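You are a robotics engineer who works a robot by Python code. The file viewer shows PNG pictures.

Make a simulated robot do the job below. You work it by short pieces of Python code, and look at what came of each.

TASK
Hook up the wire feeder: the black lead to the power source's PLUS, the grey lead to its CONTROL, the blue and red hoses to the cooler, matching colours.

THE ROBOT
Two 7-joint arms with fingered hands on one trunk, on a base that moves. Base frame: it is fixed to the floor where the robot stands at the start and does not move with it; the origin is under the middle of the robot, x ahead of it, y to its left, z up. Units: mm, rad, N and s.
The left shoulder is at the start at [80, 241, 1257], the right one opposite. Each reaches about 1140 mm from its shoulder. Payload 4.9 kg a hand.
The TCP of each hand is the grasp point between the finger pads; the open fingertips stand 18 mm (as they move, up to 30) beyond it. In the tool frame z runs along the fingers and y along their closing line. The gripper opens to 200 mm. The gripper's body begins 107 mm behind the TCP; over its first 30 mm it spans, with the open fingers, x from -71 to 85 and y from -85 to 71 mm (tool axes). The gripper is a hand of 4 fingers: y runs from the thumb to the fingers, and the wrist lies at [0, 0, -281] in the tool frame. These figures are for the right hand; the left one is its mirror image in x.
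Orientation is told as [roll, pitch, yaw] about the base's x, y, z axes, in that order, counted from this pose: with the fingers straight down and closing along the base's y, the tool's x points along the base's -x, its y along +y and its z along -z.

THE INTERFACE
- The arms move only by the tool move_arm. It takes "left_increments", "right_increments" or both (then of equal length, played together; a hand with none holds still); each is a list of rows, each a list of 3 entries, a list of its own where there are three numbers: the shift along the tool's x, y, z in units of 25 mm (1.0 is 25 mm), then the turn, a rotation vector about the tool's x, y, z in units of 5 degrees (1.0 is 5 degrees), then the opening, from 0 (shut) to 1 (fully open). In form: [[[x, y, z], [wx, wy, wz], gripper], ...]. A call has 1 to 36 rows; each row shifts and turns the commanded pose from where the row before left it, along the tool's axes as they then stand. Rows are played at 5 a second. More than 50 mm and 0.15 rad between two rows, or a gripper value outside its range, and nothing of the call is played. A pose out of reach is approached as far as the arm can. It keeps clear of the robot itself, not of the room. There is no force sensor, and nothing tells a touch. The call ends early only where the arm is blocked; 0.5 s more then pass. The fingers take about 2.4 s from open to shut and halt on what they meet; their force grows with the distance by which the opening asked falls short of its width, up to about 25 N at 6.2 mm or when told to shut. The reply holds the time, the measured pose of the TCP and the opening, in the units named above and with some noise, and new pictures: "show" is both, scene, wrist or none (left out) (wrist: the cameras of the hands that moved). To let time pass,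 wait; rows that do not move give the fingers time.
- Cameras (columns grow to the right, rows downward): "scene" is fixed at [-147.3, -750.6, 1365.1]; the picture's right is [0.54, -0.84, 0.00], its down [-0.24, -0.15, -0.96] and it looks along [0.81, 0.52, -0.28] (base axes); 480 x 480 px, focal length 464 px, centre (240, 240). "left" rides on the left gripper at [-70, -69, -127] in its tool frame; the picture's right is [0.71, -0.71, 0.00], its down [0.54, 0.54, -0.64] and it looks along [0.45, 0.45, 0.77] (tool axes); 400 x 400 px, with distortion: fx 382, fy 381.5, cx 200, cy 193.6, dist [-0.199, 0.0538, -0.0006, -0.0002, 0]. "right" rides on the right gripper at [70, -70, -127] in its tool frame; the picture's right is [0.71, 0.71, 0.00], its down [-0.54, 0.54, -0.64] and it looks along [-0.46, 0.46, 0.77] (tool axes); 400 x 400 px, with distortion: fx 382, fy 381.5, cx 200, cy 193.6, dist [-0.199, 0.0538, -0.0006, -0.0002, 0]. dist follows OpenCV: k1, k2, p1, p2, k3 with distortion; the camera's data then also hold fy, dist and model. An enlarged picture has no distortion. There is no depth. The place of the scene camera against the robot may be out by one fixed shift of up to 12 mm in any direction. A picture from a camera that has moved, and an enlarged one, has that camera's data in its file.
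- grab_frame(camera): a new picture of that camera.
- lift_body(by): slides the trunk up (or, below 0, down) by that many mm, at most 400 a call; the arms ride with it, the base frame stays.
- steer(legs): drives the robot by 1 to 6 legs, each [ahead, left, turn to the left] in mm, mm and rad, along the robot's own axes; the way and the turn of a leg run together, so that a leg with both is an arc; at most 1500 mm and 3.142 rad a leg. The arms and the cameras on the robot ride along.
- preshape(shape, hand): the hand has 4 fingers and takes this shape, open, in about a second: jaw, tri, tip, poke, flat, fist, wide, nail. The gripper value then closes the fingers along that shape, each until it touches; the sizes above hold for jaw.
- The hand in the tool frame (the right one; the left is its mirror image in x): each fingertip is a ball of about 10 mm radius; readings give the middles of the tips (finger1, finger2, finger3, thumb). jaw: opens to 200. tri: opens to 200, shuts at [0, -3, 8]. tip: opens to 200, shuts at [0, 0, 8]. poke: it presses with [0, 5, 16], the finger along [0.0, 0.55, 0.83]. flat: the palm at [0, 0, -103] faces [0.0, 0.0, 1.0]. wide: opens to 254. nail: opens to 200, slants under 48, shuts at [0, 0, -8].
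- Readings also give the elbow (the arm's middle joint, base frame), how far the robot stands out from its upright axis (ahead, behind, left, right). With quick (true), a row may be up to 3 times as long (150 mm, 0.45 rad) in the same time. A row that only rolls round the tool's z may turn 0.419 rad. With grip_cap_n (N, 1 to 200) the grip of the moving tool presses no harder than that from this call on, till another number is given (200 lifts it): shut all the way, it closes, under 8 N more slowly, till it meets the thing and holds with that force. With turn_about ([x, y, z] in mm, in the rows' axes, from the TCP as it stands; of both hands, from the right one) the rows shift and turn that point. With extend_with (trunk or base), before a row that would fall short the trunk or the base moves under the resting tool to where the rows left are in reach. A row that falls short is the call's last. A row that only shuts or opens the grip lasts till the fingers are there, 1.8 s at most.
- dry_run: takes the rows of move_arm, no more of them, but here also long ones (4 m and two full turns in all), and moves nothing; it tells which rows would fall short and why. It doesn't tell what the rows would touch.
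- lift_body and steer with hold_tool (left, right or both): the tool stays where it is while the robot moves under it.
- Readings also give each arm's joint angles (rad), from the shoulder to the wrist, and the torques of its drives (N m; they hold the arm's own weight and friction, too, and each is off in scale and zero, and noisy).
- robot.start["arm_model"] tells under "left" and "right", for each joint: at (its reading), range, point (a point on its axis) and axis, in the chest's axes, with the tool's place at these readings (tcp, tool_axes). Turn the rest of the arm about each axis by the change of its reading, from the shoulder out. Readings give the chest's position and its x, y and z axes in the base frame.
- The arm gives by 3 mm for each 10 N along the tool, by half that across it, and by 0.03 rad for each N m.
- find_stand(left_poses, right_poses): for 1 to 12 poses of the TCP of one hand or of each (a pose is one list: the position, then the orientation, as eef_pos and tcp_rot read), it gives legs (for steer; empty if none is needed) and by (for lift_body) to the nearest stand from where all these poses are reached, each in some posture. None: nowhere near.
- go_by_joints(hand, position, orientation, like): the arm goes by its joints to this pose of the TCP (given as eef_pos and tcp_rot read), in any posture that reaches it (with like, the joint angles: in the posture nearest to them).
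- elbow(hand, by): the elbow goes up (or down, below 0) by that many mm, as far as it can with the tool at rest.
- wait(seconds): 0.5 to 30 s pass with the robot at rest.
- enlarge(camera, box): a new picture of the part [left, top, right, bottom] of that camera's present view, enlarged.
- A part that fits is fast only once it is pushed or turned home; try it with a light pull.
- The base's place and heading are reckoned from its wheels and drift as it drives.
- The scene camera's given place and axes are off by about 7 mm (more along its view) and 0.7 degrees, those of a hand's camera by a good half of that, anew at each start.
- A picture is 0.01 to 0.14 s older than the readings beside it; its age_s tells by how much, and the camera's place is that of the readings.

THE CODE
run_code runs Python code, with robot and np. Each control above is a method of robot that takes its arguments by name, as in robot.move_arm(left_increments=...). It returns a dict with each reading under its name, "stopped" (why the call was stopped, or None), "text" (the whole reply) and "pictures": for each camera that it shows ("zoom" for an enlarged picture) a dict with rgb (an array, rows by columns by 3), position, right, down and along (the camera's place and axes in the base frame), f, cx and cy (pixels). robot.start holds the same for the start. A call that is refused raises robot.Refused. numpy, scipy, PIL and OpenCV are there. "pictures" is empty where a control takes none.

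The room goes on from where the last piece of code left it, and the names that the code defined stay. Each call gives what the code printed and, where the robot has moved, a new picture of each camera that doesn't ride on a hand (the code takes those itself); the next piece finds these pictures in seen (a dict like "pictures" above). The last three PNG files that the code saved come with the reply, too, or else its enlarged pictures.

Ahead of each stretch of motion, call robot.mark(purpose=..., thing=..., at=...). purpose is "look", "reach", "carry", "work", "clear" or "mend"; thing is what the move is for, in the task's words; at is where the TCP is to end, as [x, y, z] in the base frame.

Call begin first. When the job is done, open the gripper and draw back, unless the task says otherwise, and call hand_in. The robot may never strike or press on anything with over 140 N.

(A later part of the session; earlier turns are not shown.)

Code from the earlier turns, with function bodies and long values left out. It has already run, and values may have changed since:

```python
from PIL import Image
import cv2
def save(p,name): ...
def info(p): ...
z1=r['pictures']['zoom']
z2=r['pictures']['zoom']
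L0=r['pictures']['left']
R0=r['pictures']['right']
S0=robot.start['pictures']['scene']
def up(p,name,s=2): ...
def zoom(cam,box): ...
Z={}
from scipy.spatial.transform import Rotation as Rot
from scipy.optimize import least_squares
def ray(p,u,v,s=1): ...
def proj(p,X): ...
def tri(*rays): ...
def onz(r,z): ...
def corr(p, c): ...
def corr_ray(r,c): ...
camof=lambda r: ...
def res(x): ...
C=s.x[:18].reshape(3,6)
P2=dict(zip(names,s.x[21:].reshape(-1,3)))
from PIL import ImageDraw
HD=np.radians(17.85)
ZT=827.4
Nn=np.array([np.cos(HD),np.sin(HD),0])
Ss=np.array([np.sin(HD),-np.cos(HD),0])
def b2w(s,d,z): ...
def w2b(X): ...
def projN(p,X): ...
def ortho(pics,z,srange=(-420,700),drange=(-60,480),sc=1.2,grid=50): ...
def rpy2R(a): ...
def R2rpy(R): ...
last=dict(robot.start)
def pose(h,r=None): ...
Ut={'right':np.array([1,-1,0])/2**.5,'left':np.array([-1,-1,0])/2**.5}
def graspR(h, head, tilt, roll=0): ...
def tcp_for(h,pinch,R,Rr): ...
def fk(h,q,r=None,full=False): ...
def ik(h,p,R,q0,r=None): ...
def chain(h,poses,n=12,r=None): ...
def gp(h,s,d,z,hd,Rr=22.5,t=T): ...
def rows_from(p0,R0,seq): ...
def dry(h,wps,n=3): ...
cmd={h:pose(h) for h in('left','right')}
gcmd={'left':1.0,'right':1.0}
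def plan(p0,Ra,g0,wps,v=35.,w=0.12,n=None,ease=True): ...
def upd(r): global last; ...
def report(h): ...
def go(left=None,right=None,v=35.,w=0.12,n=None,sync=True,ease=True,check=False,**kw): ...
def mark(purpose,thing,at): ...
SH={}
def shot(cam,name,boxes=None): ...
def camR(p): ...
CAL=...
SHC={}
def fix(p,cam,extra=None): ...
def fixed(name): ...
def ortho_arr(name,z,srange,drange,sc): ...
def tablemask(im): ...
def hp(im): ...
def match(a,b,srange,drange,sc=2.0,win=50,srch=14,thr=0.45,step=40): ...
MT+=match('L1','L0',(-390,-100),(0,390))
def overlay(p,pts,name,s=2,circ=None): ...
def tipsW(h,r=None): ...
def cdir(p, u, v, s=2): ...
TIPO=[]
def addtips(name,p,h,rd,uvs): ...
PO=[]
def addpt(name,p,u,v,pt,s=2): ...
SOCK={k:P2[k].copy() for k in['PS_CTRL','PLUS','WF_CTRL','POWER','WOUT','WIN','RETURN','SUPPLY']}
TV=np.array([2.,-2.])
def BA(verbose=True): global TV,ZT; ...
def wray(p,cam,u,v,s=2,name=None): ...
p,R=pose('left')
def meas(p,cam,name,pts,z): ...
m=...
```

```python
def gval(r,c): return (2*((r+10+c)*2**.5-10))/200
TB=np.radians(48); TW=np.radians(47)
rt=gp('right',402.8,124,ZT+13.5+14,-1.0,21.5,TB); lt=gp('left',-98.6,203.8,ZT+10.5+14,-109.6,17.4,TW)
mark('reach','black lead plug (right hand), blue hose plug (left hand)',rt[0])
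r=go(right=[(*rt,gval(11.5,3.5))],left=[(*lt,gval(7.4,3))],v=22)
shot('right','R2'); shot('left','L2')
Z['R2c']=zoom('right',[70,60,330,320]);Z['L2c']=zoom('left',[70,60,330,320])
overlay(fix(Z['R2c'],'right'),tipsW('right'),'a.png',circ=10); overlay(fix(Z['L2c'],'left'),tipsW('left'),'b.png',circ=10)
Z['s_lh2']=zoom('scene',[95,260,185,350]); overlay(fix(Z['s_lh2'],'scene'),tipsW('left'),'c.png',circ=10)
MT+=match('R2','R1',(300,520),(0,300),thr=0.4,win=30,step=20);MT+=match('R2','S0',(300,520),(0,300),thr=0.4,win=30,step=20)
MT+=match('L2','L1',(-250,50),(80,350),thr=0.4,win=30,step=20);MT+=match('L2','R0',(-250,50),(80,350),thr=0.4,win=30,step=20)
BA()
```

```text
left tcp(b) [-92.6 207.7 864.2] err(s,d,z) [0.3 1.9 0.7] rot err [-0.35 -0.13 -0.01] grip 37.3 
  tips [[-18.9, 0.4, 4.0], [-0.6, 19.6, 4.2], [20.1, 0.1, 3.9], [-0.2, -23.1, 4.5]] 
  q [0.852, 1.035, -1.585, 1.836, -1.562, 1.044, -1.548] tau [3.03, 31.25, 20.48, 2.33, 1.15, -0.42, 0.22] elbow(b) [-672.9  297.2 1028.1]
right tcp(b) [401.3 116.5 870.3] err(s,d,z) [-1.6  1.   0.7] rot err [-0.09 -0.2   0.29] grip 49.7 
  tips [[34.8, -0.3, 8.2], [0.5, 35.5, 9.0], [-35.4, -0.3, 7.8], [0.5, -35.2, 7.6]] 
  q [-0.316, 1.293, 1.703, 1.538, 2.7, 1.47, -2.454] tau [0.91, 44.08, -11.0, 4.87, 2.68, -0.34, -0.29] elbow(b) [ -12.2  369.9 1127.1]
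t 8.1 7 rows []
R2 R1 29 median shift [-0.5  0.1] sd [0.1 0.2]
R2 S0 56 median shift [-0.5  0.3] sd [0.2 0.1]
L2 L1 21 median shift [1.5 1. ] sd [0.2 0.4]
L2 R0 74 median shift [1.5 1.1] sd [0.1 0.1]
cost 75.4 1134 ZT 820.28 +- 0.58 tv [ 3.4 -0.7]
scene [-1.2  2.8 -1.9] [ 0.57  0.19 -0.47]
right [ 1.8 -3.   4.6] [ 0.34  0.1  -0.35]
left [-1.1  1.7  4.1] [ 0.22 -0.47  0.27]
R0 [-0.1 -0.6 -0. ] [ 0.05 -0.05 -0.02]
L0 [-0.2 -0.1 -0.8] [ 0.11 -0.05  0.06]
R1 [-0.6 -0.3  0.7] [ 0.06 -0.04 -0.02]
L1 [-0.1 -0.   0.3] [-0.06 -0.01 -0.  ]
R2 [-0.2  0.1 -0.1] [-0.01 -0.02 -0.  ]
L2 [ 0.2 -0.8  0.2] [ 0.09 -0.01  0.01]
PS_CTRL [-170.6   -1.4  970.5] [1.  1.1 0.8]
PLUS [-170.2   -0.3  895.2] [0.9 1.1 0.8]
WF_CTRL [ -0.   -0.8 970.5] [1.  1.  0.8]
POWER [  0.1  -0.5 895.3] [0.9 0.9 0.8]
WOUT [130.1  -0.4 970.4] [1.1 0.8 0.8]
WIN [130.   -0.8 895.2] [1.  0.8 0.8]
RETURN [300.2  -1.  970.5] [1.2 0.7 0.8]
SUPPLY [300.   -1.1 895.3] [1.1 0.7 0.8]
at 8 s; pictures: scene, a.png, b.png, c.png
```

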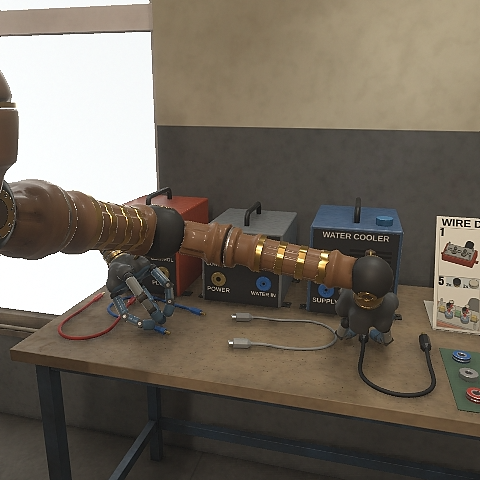

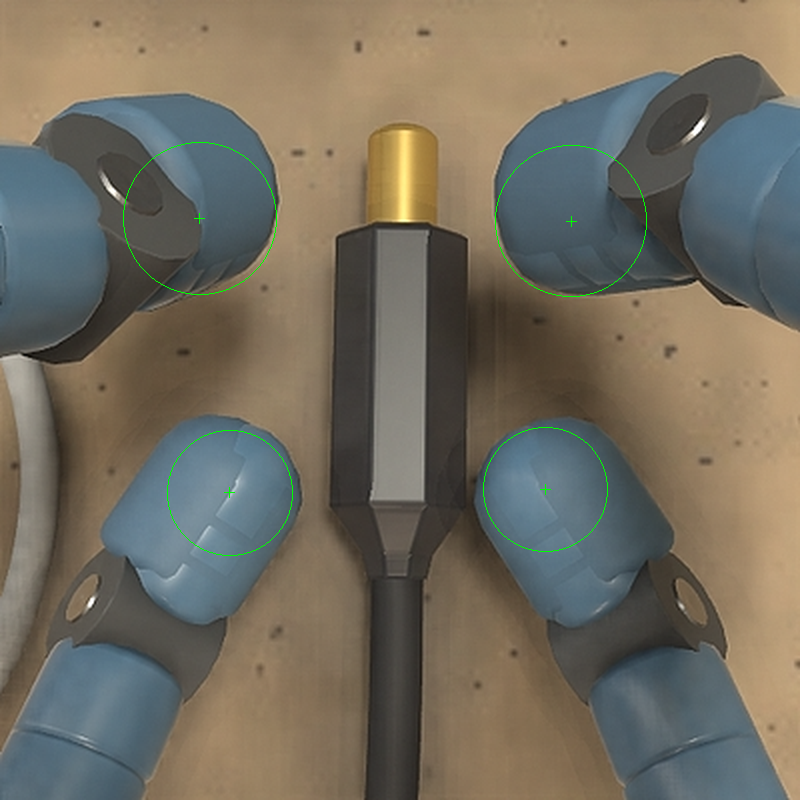

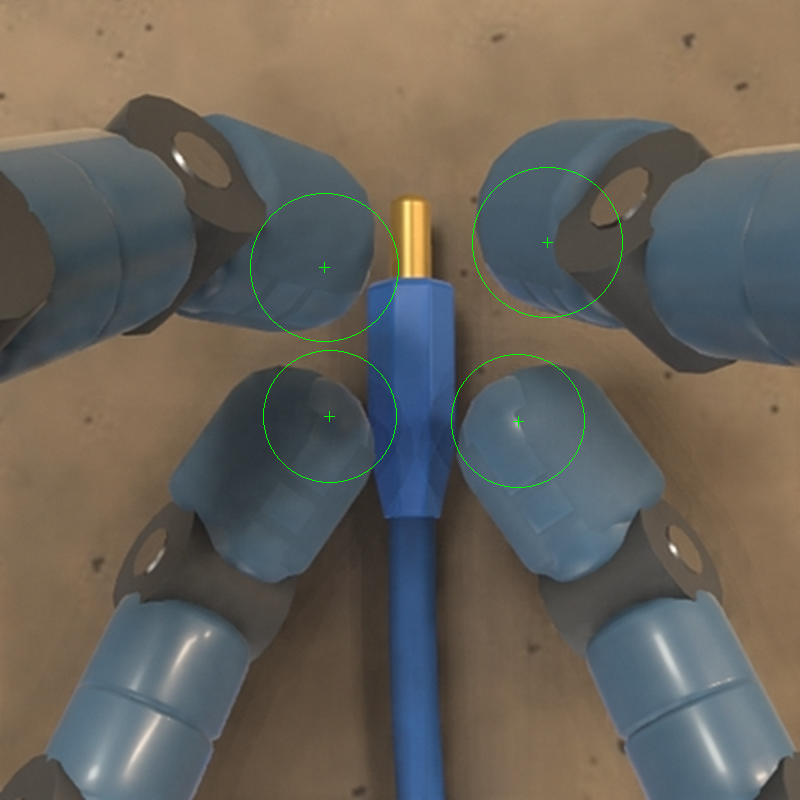

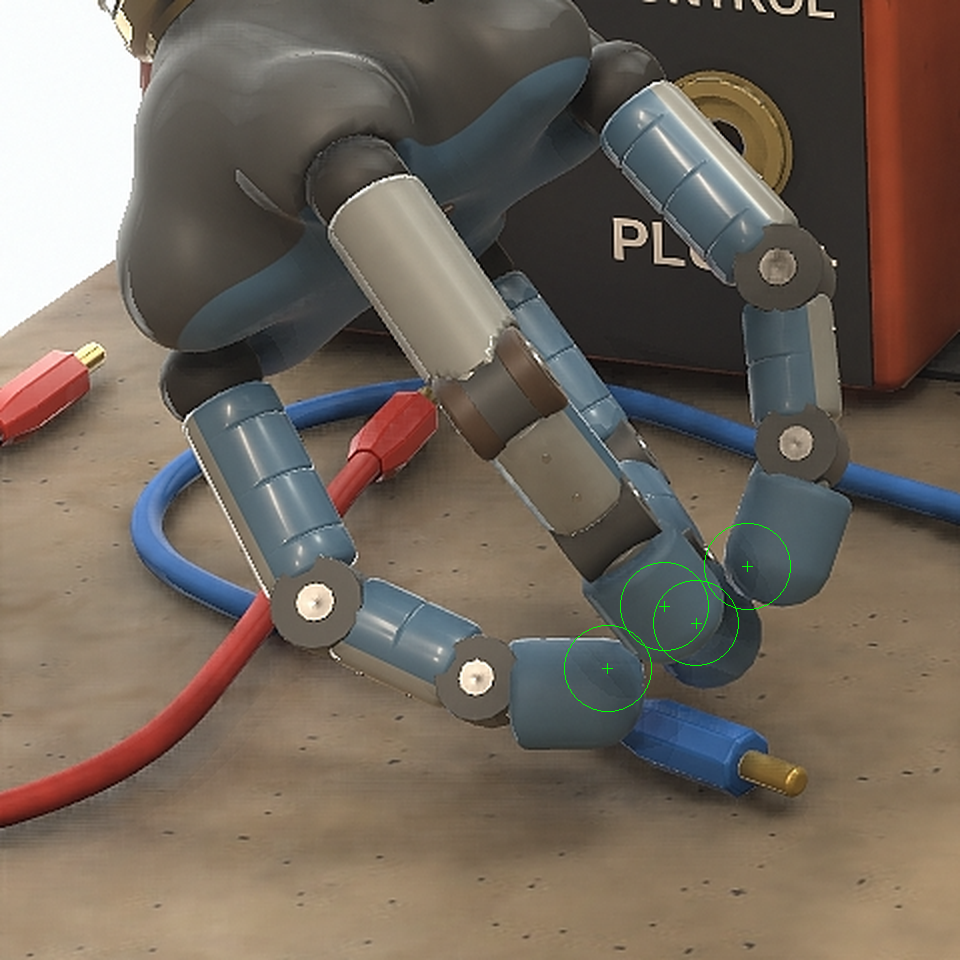

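```python
r=robot.grab_frame(camera='left'); print(r['text']); print(r.keys())
```

```text
taken
dict_keys(['stopped', 'text', 'taken', 'pictures'])
at 8 s; pictures: none, as the robot has not moved
```

```python
r=robot.wait(seconds=0.5); upd(r); report('left'); report('right')
Z['L2d']=zoom('left',[70,60,330,320]); overlay(fix(Z['L2d'],'left'),tipsW('left'),'a.png',circ=10)
print(Z['L2c']['position'],Z['L2d']['position'])
```

```text
left tcp(b) [-92.5 207.7 864.3] err(s,d,z) [0.4 1.9 0.8] rot err [-0.35 -0.13 -0.01] grip 36.8 
  tips [[-28.3, 0.7, 7.9], [0.2, 27.9, 7.9], [27.7, 0.1, 8.0], [0.2, -27.9, 8.3]] 
  q [0.852, 1.035, -1.585, 1.836, -1.562, 1.044, -1.548] tau [3.36, 31.57, 21.01, 2.06, 1.13, -0.42, 0.21] elbow(b) [-672.9  297.2 1028.1]
right tcp(b) [401.  116.5 870.8] err(s,d,z) [-2.   1.   1.2] rot err [-0.12 -0.17  0.26] grip 49.8 
  tips [[34.8, -0.3, 8.2], [0.5, 35.5, 9.0], [-35.4, -0.3, 7.8], [0.3, -35.1, 9.1]] 
  q [-0.316, 1.293, 1.702, 1.541, 2.7, 1.471, -2.454] tau [1.6, 44.56, -10.92, 5.12, 2.49, -0.21, -0.31] elbow(b) [ -12.2  369.9 1127.1]
[ 631.6    6.3 1022.3] [ 631.7    6.2 1022.4]
at 9 s; pictures: scene, a.png
```

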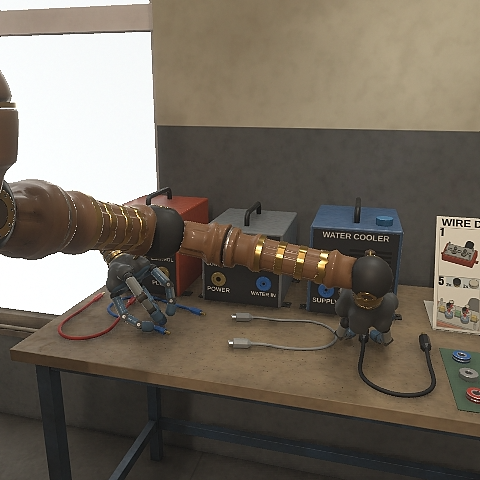

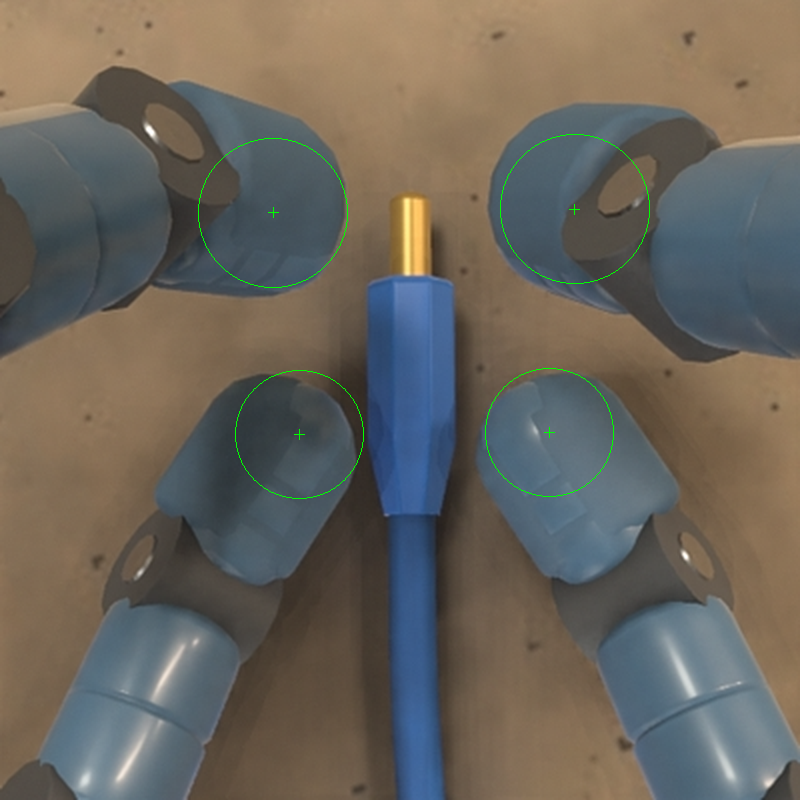

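```python
def uwz(h,X):
    p,R=pose(h); t=R.T@(np.array(X)-p); u=Ut[h]; return np.array([t@u,t@np.cross([0,0,1.],u),t[2]])
m=meas(Z['R2c'],'right','R2',dict(shtop=((404,227),11.5),bodyend=((398,502),11.5),Lb=((331,504),4.8),Rb=((467,506),4.8),Lsh=((336,237),4.8),Rsh=((467,240),4.8)),ZT+11.5); print(m)
m=meas(Z['L2d'],'left','L2',dict(shtop=((410,277),7.4),Lb=((368,437),3),Rb=((456,437),3),Lsh=((368,284),3),Rsh=((453,283),3),rear=((413,515),4.7)),ZT+7.4); print(m)
rt=gp('right',402.9,124,ZT+13.0,-1.0,21.5,TB); lt=gp('left',-98.8,203.9,ZT+10.8,-109.6,17.4,TW)
r=go(right=[(*rt,None)],left=[(*lt,None)],v=6,n=4)
for h in('left','right'): print(h,[w2b(t)-[0,0,ZT] for t in tipsW(h)])
Z['R3c']=zoom('right',[70,60,330,320]);Z['L3c']=zoom('left',[70,60,330,320])
overlay(fix(Z['R3c'],'right'),tipsW('right'),'a.png',circ=10); overlay(fix(Z['L3c'],'left'),tipsW('left'),'b.png',circ=10)
Z['s_lh3']=zoom('scene',[115,290,185,360]); overlay(fix(Z['s_lh3'],'scene'),tipsW('left'),'c.png',circ=10)
```

```text
{'shtop': array([403.9,  81.8, 843.3]), 'bodyend': array([402.6, 128.2, 843.3]), 'Lb': array([391.3, 128. , 836.6]), 'Rb': array([414.2, 128.5, 836.6]), 'Lsh': array([392.1,  81.4, 836.6]), 'Rsh': array([415. ,  82.1, 836.6])}
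{'shtop': array([-72.1, 212.9, 835.1]), 'Lb': array([-94.6, 197.2, 830.7]), 'Rb': array([-99.7, 211.2, 830.7]), 'Lsh': array([-69.7, 206.1, 830.7]), 'Rsh': array([-74.6, 219.9, 830.7]), 'rear': array([-109.6,  199.9,  832.4])}
left tcp(b) [-93.2 205.4 848.3] err(s,d,z) [-0.  -0.5 -1. ] rot err [0.1  0.24 0.08] grip 37.2 
  tips [[-28.3, 0.7, 7.9], [-1.0, 27.0, 7.1], [26.5, -1.3, 8.1], [0.2, -27.9, 8.3]] 
  q [0.848, 1.025, -1.599, 1.813, -1.564, 1.038, -1.567] tau [3.0, 30.64, 17.47, 0.48, 0.69, -0.14, 0.16] elbow(b) [-668.1  302.5 1020.8]
right tcp(b) [403.4 116.1 854.9] err(s,d,z) [0.4 0.6 0.3] rot err [-0.13 -0.1  -0.28] grip 49.8 
  tips [[34.8, -0.3, 8.2], [0.5, 35.5, 9.0], [-35.4, -0.3, 7.8], [0.3, -35.1, 9.1]] 
  q [-0.309, 1.274, 1.714, 1.515, 2.716, 1.445, -2.454] tau [1.69, 44.4, -10.86, 4.92, 2.25, -0.3, -0.28] elbow(b) [ -10.5  373.1 1120.1]
t 9.9 4 rows []
left [array([-68.3, 192.5,  36.8]), array([-93.5, 184.4,   9.7]), array([-105.6,  221.9,    9.6]), array([-81.5, 230.6,  36.7])]
right [array([428.3,  94. ,  47.7]), array([428.7, 126.6,  10.3]), array([378. , 126.4,  10.9]), array([379.3,  92.1,  47.1])]
at 10 s; pictures: scene, a.png, b.png, c.png
```

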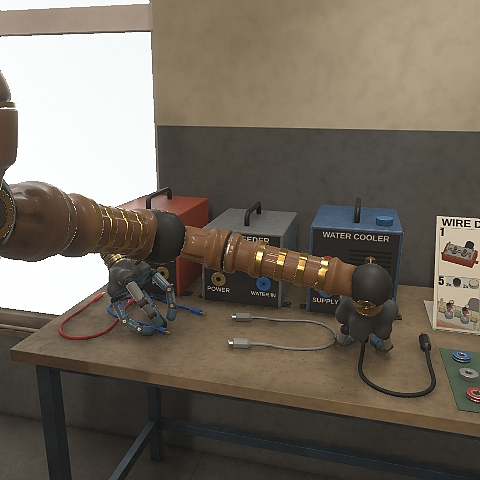

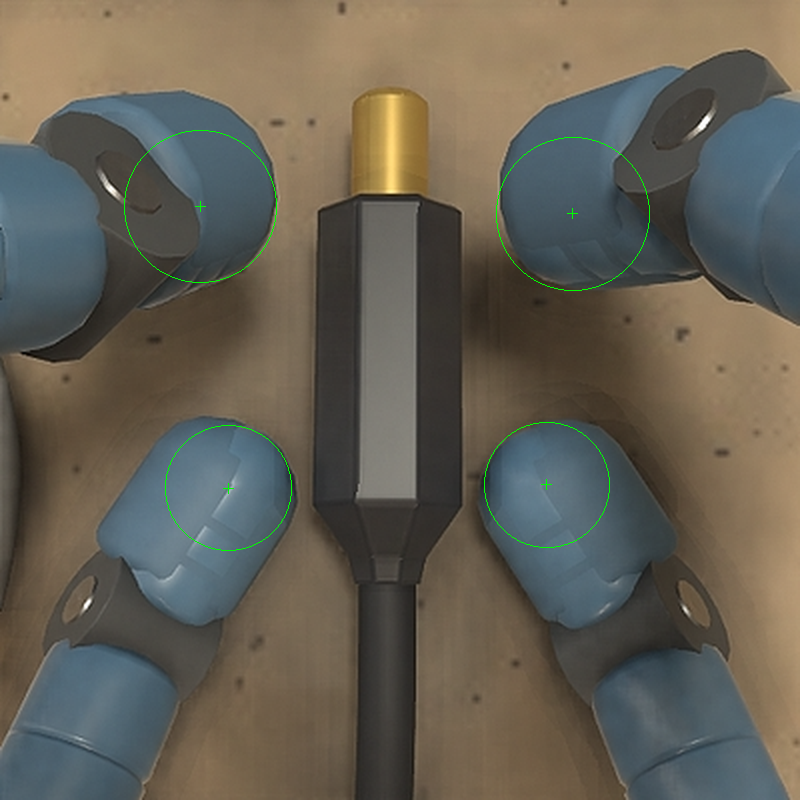

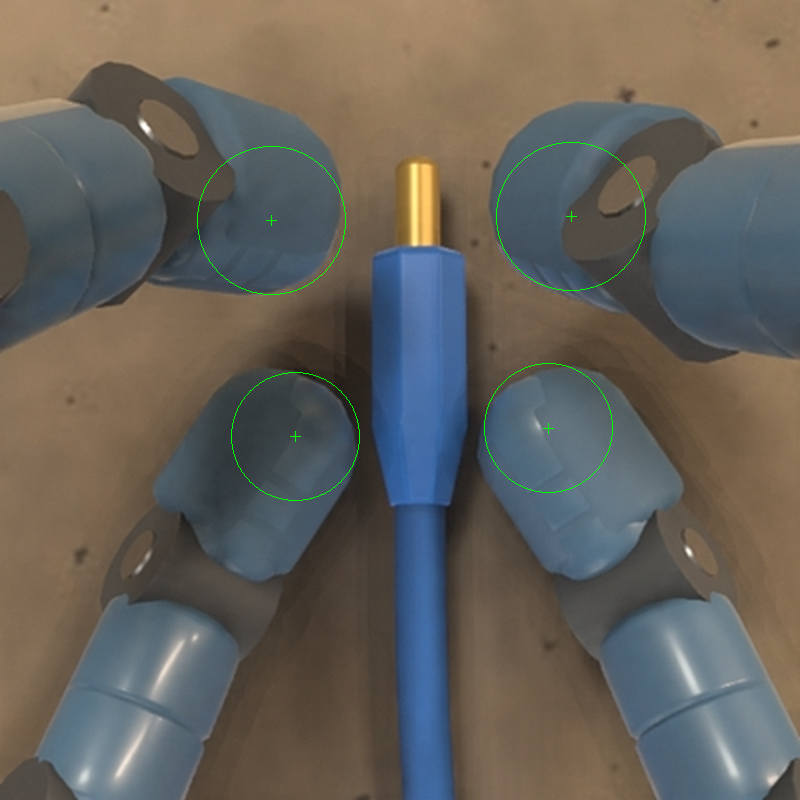

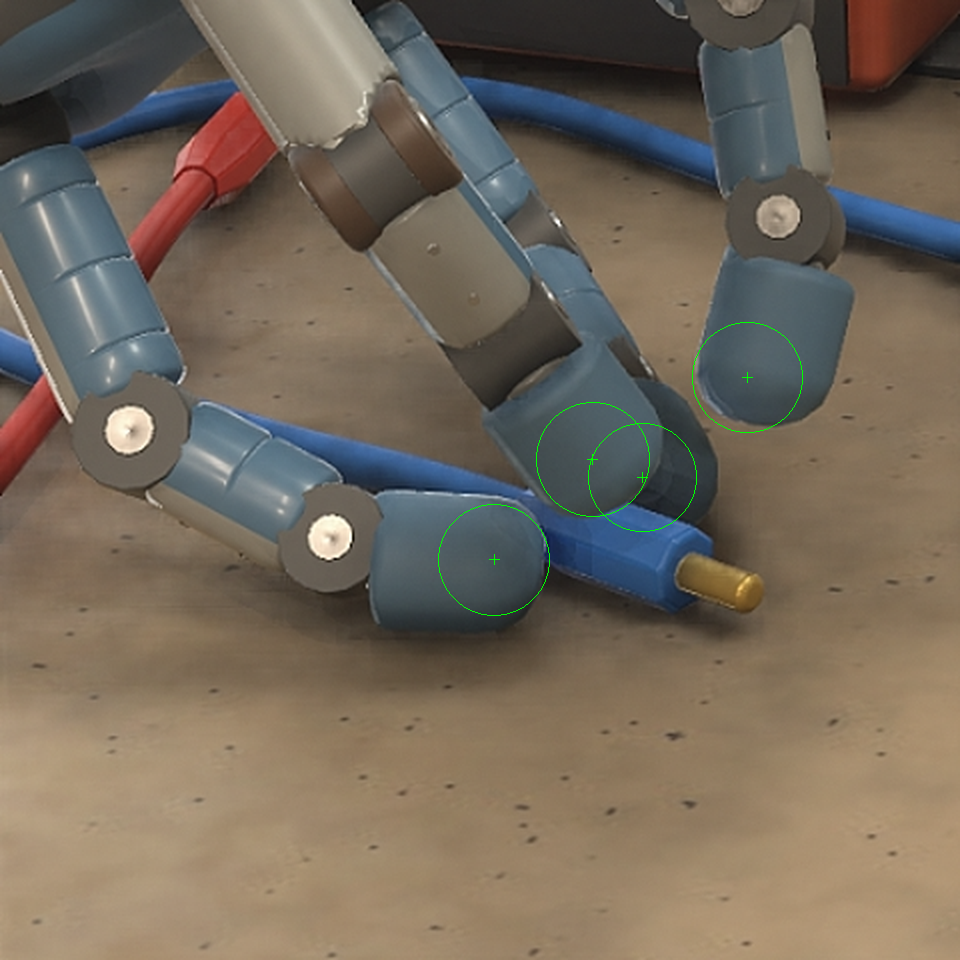

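```python
def grip(h,g,n=1,**kw):
    r=robot.move_arm(**{h+'_increments':[[[0,0,0],[0,0,0],g]]*n},**kw); upd(r); gcmd[h]=g; report(h)
    print('t',r['time_s'],r['stopped'],[l for l in r['text'].split('\n') if l.split(':')[0] not in r]); return r
grip('right',0.0,3)
print([w2b(t)-[0,0,ZT] for t in tipsW('right')])
Z['R4c']=zoom('right',[70,60,330,320]); overlay(fix(Z['R4c'],'right'),tipsW('right'),'a.png',circ=10)
Z['s_rh']=zoom('scene',[325,290,405,370]); up(Z['s_rh'],'b.png')
```

```text
right tcp(b) [403.7 115.8 858. ] err(s,d,z) [0.7 0.3 3.4] rot err [-0.05 -0.31 -0.11] grip 1.9 
  tips [[10.9, 1.8, 11.1], [2.0, 19.8, 7.8], [-18.2, -7.2, 7.6], [0.6, -7.9, 8.8]] 
  q [-0.309, 1.276, 1.712, 1.515, 2.716, 1.447, -2.452] tau [1.43, 40.82, -9.35, 4.9, 1.15, -0.83, -0.32] elbow(b) [ -10.9  371.4 1123.6]
t 13.0 None []
[array([413. , 103.4,  35.2]), array([419.1, 118.7,  23.2]), array([385.8, 115. ,  26.8]), array([398.8, 105.2,  36.3])]
at 13 s; pictures: scene, a.png, b.png
```

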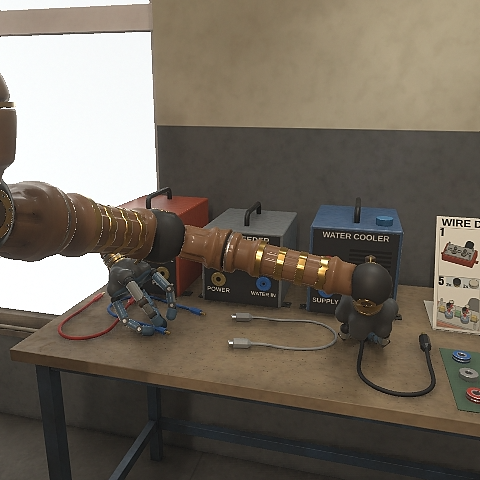

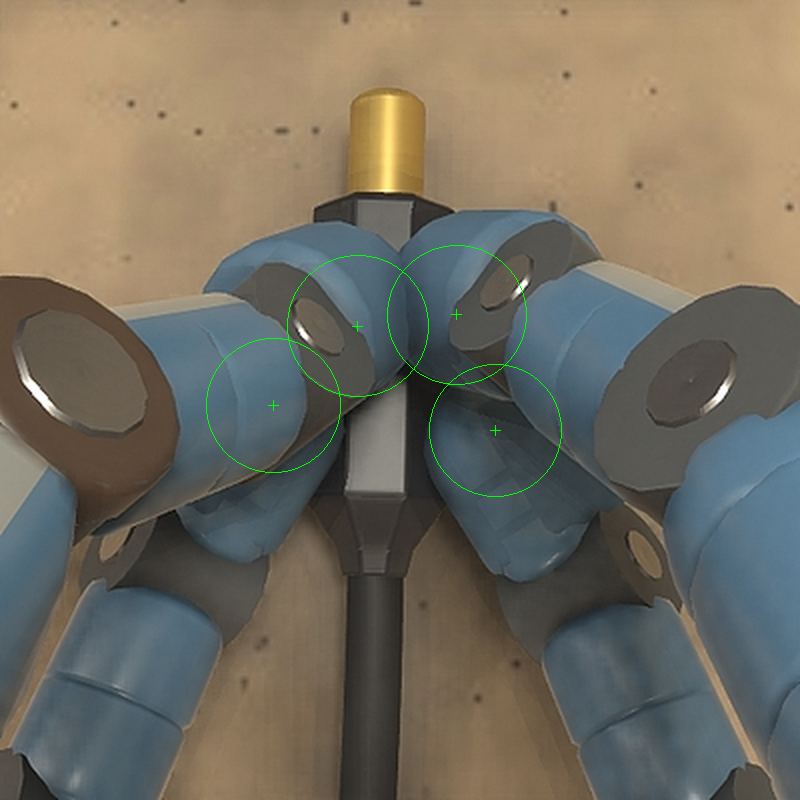

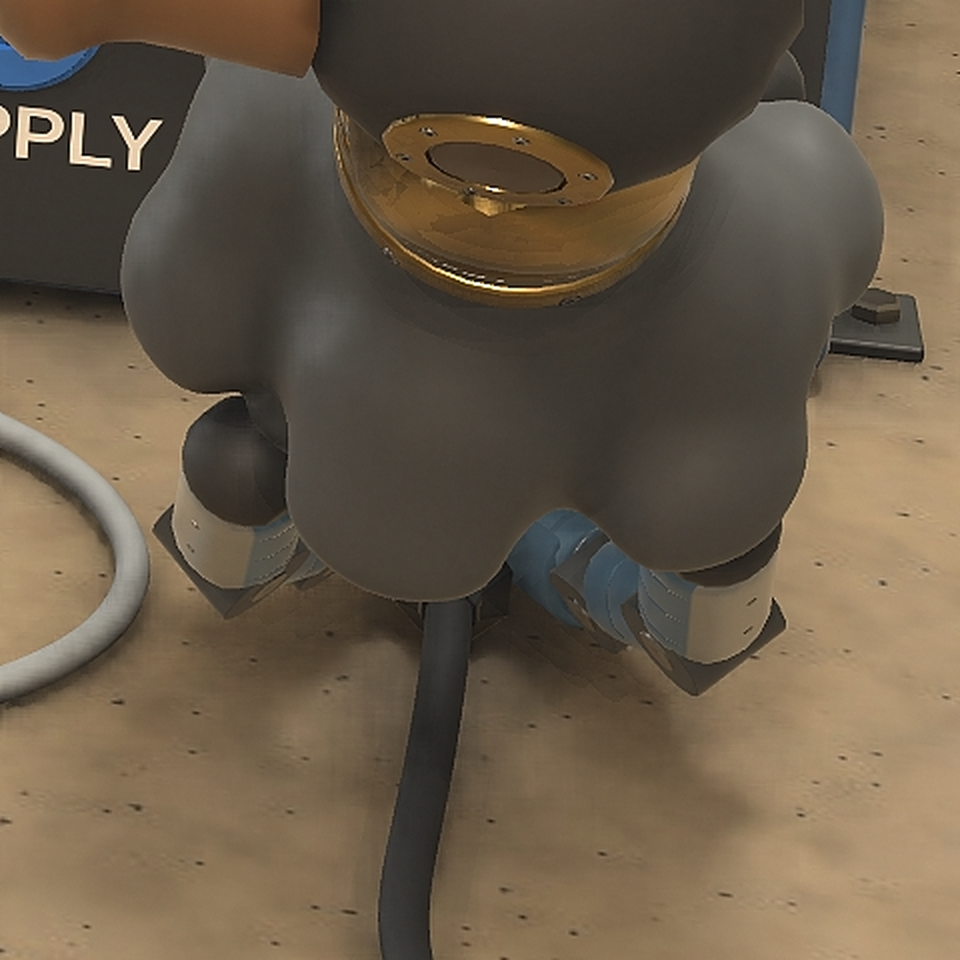

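```python
mark('mend','black lead plug',cmd['right'][0])
grip('right',0.255,2)
print([w2b(t)-[0,0,ZT] for t in tipsW('right')])
Z['R5c']=zoom('right',[70,60,330,320]); overlay(fix(Z['R5c'],'right'),tipsW('right'),'a.png',circ=10)
```

```text
right tcp(b) [403.5 114.7 854.7] err(s,d,z) [ 0.4 -0.9  0.1] rot err [-0.02 -0.04 -0.2 ] grip 50.2 
  tips [[34.4, -0.3, 8.3], [0.9, 35.9, 8.7], [-34.9, 0.1, 8.5], [-0.5, -35.2, 7.7]] 
  q [-0.307, 1.274, 1.712, 1.513, 2.712, 1.445, -2.45] tau [1.28, 43.64, -10.53, 4.71, 2.2, -0.42, -0.3] elbow(b) [  -6.7  372.5 1121.5]
t 14.5 None []
[array([428. ,  92.6,  47.1]), array([429.3, 125.3,  10.2]), array([378.7, 124.4,  10.3]), array([378.7,  92. ,  47.5])]
at 14 s; pictures: scene, a.png
```

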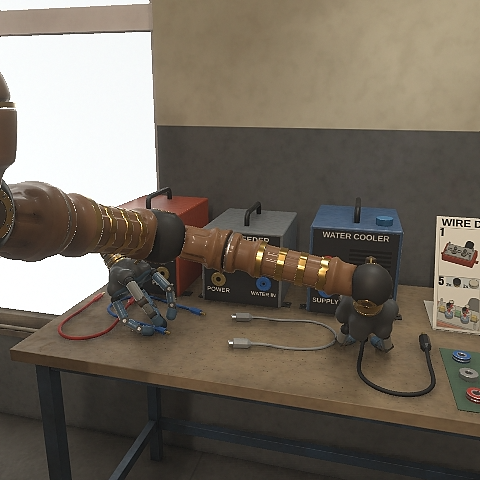

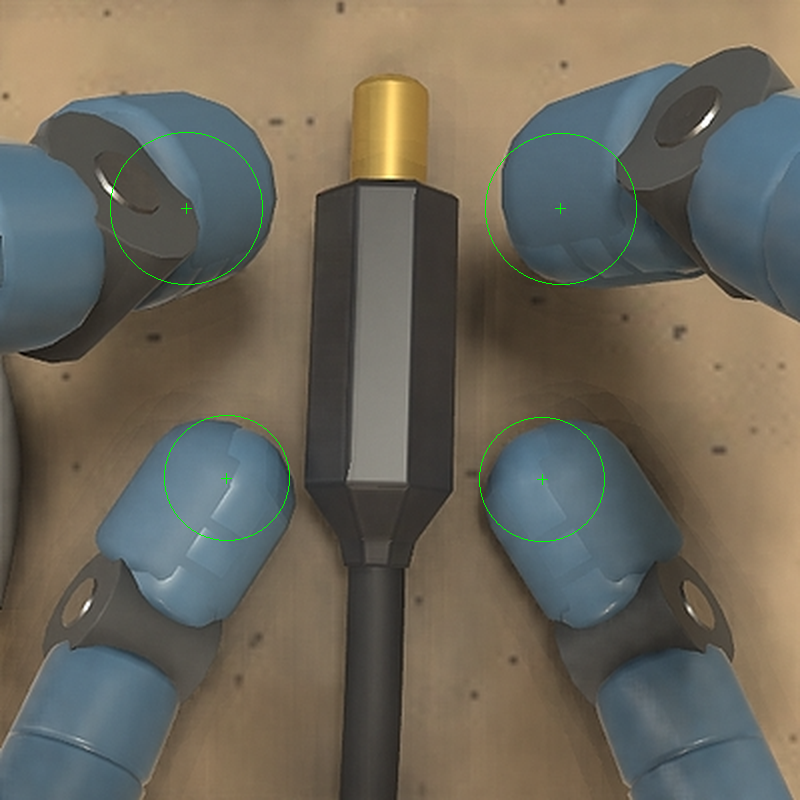

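```python
p,R=pose('right')
r=go(right=[(p+3.5*Nn-0.5*Ss,cmd['right'][1],None)],n=1)
grip('right',0.15,3)
print([w2b(t)-[0,0,ZT] for t in tipsW('right')]); print([uwz('right',t) for t in tipsW('right')])
Z['R6c']=zoom('right',[70,60,330,320]); overlay(fix(Z['R6c'],'right'),tipsW('right'),'a.png',circ=10)
```

```text
right tcp(b) [404.1 111.3 854.1] err(s,d,z) [ 1.2  0.1 -0.6] rot err [-0.02 -0.04 -0.2 ] grip 50.2 
  tips [[34.4, -0.3, 8.3], [-0.7, 35.2, 9.7], [-34.9, 0.1, 8.5], [-0.5, -35.2, 7.7]] 
  q [-0.307, 1.276, 1.71, 1.503, 2.71, 1.436, -2.445] tau [1.55, 43.64, -10.67, 5.2, 2.25, -0.31, -0.28] elbow(b) [  -8.5  371.9 1121.5]
t 15.3 1 rows []
right tcp(b) [404.1 111.2 853.6] err(s,d,z) [ 1.1  0.  -1.1] rot err [-0.02 -0.04 -0.25] grip 31.6 
  tips [[11.6, 0.0, 0.9], [6.9, 20.3, 5.1], [-21.8, -5.9, 5.2], [0.4, -15.5, 2.4]] 
  q [-0.307, 1.274, 1.712, 1.503, 2.712, 1.436, -2.447] tau [1.22, 45.12, -11.32, 5.1, 2.69, -0.25, -0.25] elbow(b) [  -7.8  375.5 1120.2]
t 17.0 None []
[array([412.4, 105.2,  38.8]), array([423.2, 114.2,  22.9]), array([384.4, 114.4,  21.5]), array([393.6, 101.7,  40.1])]
[array([8.2, 8.2, 0.9]), array([-9.5, 19.2,  5.1]), array([-11.2, -19.6,   5.2]), array([ 11.2, -10.7,   2.4])]
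at 17 s; pictures: scene, a.png
```

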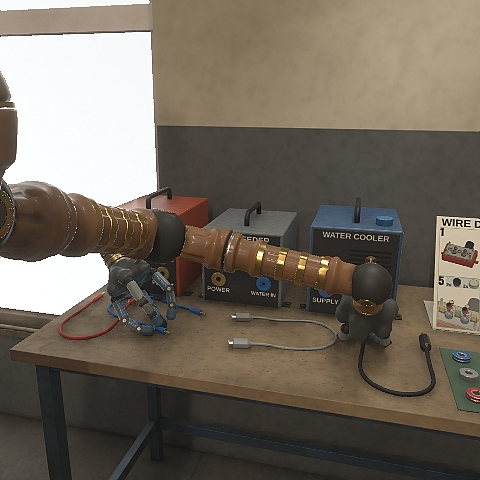

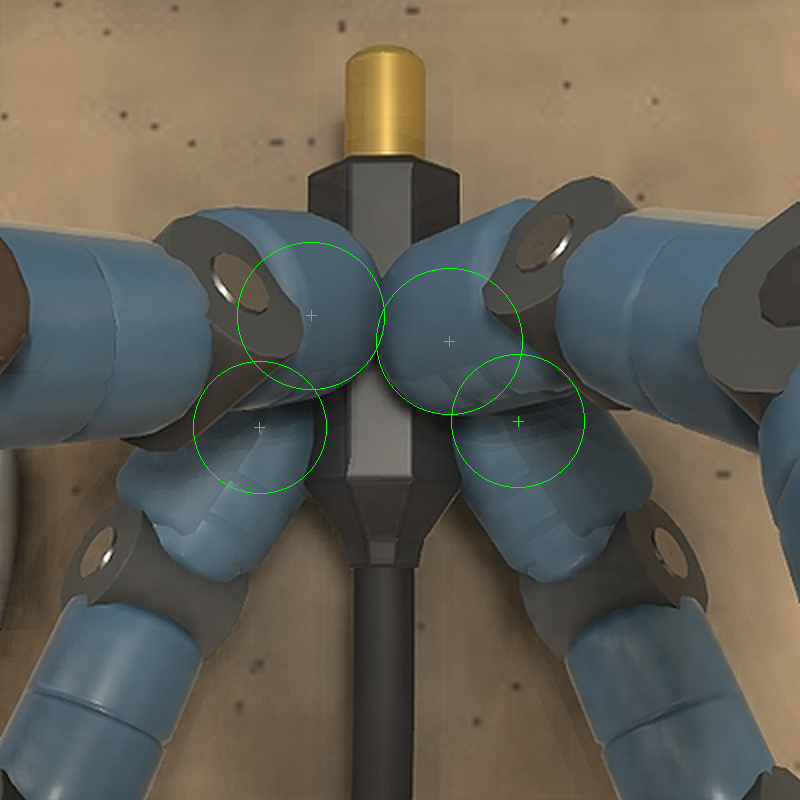

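```python
p,R=pose('right'); tgt=p+np.array([0,0,60.])-15*Nn
mark('carry','black lead plug',tgt)
r=go(right=[(tgt,cmd['right'][1],None)],v=20)
print([uwz('right',t) for t in tipsW('right')])
Z['R7c']=zoom('right',[70,60,330,320]); overlay(fix(Z['R7c'],'right'),tipsW('right'),'a.png',circ=10)
Z['s_rh']=zoom('scene',[315,260,425,370]); up(Z['s_rh'],'b.png')
```

```text
right tcp(b) [403.6 125.9 913.7] err(s,d,z) [-0.4 -0.3  0.1] rot err [-0.02 -0.04  0.26] grip 30.1 
  tips [[24.9, 0.0, 7.4], [0.5, 27.2, 8.6], [-26.7, 0.4, 8.6], [-0.4, -25.4, 8.2]] 
  q [-0.319, 1.332, 1.663, 1.592, 2.655, 1.529, -2.436] tau [1.7, 45.0, -11.62, 4.26, 2.75, -0.16, -0.26] elbow(b) [ -12.4  365.6 1151.1]
t 18.7 6 rows []
[array([17.6, 17.6,  7.4]), array([-18.9,  19.6,   8.6]), array([-19.2, -18.6,   8.6]), array([ 17.7, -18.2,   8.2])]
at 19 s; pictures: scene, a.png, b.png
```

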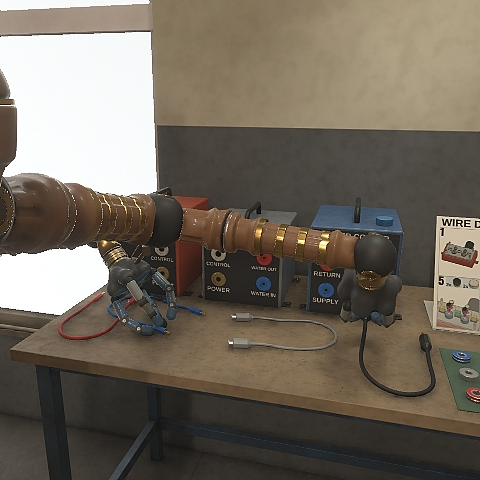

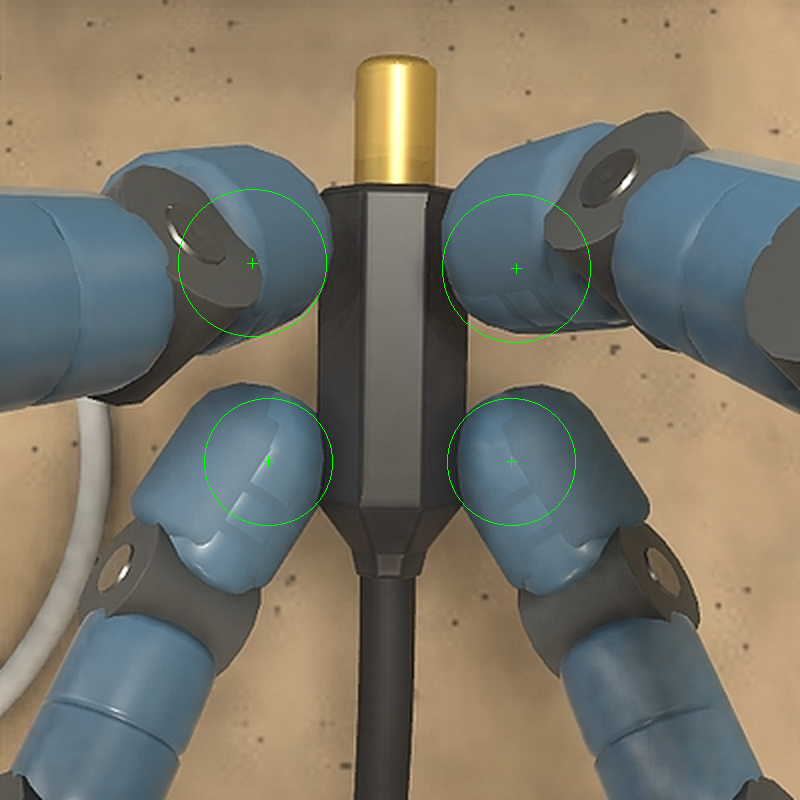

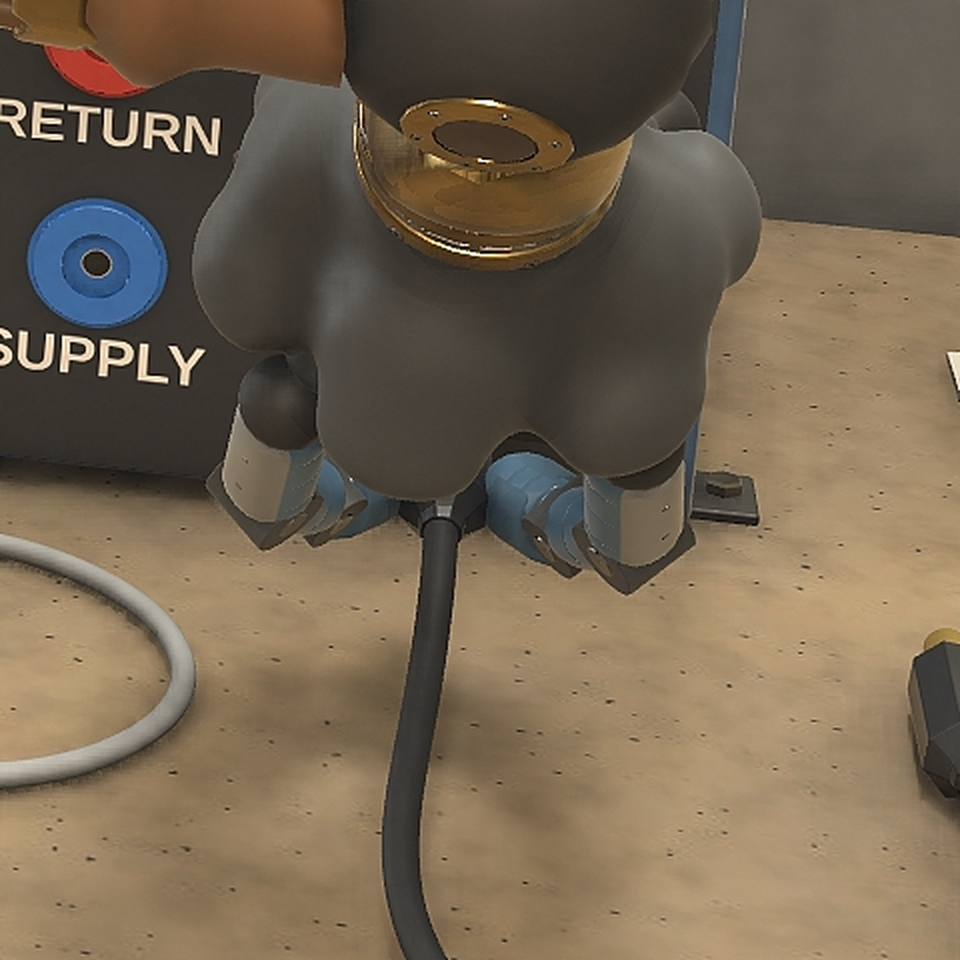

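```python
MOD={'black':dict(r=11.5,Lb=46.5,Lc=8.7,rc=5.6,Le=12.4,re=5.2,Lp=20.5,rp=6.35),
     'water':dict(r=7.4,Lb=27.0,Lc=12.6,rc=4.8,Le=12.7,re=4.8,Lp=16.3,rp=3.6)}
K8=np.tan(np.pi/8)
def octv(r): return np.array([(r*K8,r),(r,r*K8),(r,-r*K8),(r*K8,-r),(-r*K8,-r),(-r,-r*K8),(-r,r*K8),(-r*K8,r)]) # (right, up)
def plugR(head,pitch,roll):
    # columns: nose, right, up
    f=np.array([np.cos(head)*np.cos(pitch),np.sin(head)*np.cos(pitch),np.sin(pitch)]); r_=np.array([np.sin(head),-np.cos(head),0]); u=np.cross(r_,f)
    return np.c_[f,np.cos(roll)*r_-np.sin(roll)*u,np.sin(roll)*r_+np.cos(roll)*u]
def plug_edges(m,x,cam):
    # x: shoulder centre(3), heading, pitch, roll
    M=plugR(*x[3:6]); c=M.T@(cam-x[:3]); V=octv(m['r']); E=[]
    nrm=[(V[i]+V[(i+1)%8])/np.linalg.norm(V[i]+V[(i+1)%8]) for i in range(8)]
    vis=[nrm[i]@c[1:]>m['r'] for i in range(8)]
    Vc=octv(m['rc'])
    for i in range(8):
        j=(i+1)%8
        if vis[i] or vis[i-1]:
            E.append(('long',np.r_[-1,V[i]],np.r_[-m['Lb']+1,V[i]])); E.append(('cone',np.r_[-m['Lb'],V[i]],np.r_[-m['Lb']-m['Lc'],Vc[i]]))
        if vis[i]:
            E.append(('sh',np.r_[0,V[i]],np.r_[0,V[j]])); E.append(('be',np.r_[-m['Lb'],V[i]],np.r_[-m['Lb'],V[j]]))
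            Ve=octv(m['re']); E.append(('end',np.r_[-m['Lb']-m['Le'],Ve[i]],np.r_[-m['Lb']-m['Le'],Ve[j]]))
    dd=np.linalg.norm(c[1:]); a0=np.arctan2(c[2],c[1]); al=np.arccos(m['rp']/dd)
    for sg in(1,-1):
        q=m['rp']*np.array([np.cos(a0+sg*al),np.sin(a0+sg*al)]); E.append(('pin',np.r_[5,q],np.r_[m['Lp']-2,q]))
    q=np.array([np.cos(a0),np.sin(a0)]); t=np.array([-q[1],q[0]]); rr=(m['rp']-1.0)*(1 if c[0]<m['Lp'] else -1)
    E.append(('tip',np.r_[m['Lp'],rr*q*0.97-0.25*rr*t],np.r_[m['Lp'],rr*q*0.97+0.25*rr*t]))
    return [(k,x[:3]+M@a,x[:3]+M@b) for k,a,b in E]
def draw_plug(p,m,x,name=None,s=2,im=None,col=(0,255,0)):
    if im is None:
        im=Image.fromarray(np.asarray(p['rgb']).astype('uint8')); im=im.resize((im.width*s,im.height*s),Image.LANCZOS)
    d=ImageDraw.Draw(im)
    for k,a,b in plug_edges(m,x,np.array(p['position'])): d.line(list(proj(p,a)*s)+list(proj(p,b)*s),fill=col)
    if name: im.save(name)
    return im
def kp3(m,key):
    # key: station letter (s shoulder, b body end, e cone end) + vertex index; 't' tip top; 'tc' tip centre
    if key=='t': return np.array([m['Lp'],0,m['rp']-1.0])
    if key=='tc': return np.array([m['Lp'],0,0])
    ax,r_={'s':(0,m['r']),'b':(-m['Lb'],m['r']),'e':(-m['Lb']-m['Le'],m['re'])}[key[0]]
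    return np.r_[ax,octv(r_)[int(key[1])]]
def fit_kp(views,m,x0,prior=None):
    def f(x):
        M=plugR(*x[3:6]); out=[]
        for p,kps in views:
            for k,uv in kps.items(): out+=list((proj(p,x[:3]+M@kp3(m,k))*2-uv)/1.5)
        if prior: out+=list(prior(x))
        return np.array(out)
    s=least_squares(f,x0,x_scale=[1,1,1,.02,.02,.05],loss='soft_l1'); sd=np.sqrt(np.diag(np.linalg.inv(s.jac.T@s.jac)))
    print('rms',round(float(np.sqrt(np.mean(s.fun**2)))*1.5,2),'sd',sd[:3],np.degrees(sd[3:])); return s.x
def show_plug(x,m,h=None):
    M=plugR(*x[3:6]); tip=x[:3]+M[:,0]*m['Lp']
    print('shoulder(b)',w2b(x[:3]),'tip(b)',w2b(tip),'head/pitch/roll',np.degrees([(x[3]-HD+np.pi)%(2*np.pi)-np.pi,x[4],x[5]]))
    if h:
        p,R=pose(h); print('  angle to tool z',round(float(np.degrees(np.arccos(R[:,2]@M[:,0]))),1),'tips in plug axes (nose,right,up):',[M.T@(t-x[:3]) for t in tipsW(h)])
mb=MOD['black']
p3=fix(Z['R3c'],'right')
x3=fit_kp([(p3,dict(s7=(360,201),s0=(419,202),s6=(317,211),s1=(462,213),b7=(358,498),b0=(417,499),b6=(313,505),b1=(462,506),e7=(374,584),e0=(401,584),t=(390,87)))],mb,np.r_[b2w(403,82,ZT+11.5),HD,0,0]); show_plug(x3,mb); draw_plug(p3,mb,x3,'a.png')
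p7=fix(Z['R7c'],'right')
x7=fit_kp([(p7,dict(s7=(366,193),s0=(428,194),b7=(362,507),b0=(421,508),b6=(317,506),b1=(465,508),e7=(373,577),e0=(401,577),t=(396,56)))],mb,np.r_[b2w(403,92,ZT+80),HD,0.2,0]); show_plug(x7,mb,'right'); draw_plug(p7,mb,x7,'b.png')
p6=fix(Z['R6c'],'right')
x6=fit_kp([(p6,dict(s7=(352,162),s0=(411,162),s6=(309,175),s1=(458,176),b7=(350,477),b0=(411,477),e7=(370,566),e0=(398,566),t=(385,45)))],mb,np.r_[b2w(403,82,ZT+20),HD,0,0]); show_plug(x6,mb); draw_plug(p6,mb,x6,'c.png')
```

```text
rms 1.65 sd [0.2 0.2 0.6] [0.2 1.4 1.7]
shoulder(b) [404.2  82.8 831.7] tip(b) [404.6  62.3 832.4] head/pitch/roll [-1.2  2.1  0.7]
rms 2.85 sd [0.2 0.3 0.7] [0.2 0.9 2.4]
shoulder(b) [404.8  92.  901.5] tip(b) [405.2  72.2 906.8] head/pitch/roll [-1.3 15.   3. ]
  angle to tool z 56.9 tips in plug axes (nose,right,up): [array([-10.7,  15.8,  24.8]), array([-40.6,  19.1,   4. ]), array([-41.2, -19. ,   1.9]), array([-10.5, -20. ,  22.3])]
rms 1.78 sd [0.2 0.2 0.6] [0.2 1.  1.8]
shoulder(b) [403.7  76.2 840.4] tip(b) [404.   55.7 841.1] head/pitch/roll [-0.8  2.  -1. ]
at 19 s; pictures: a.png, b.png, c.png
```

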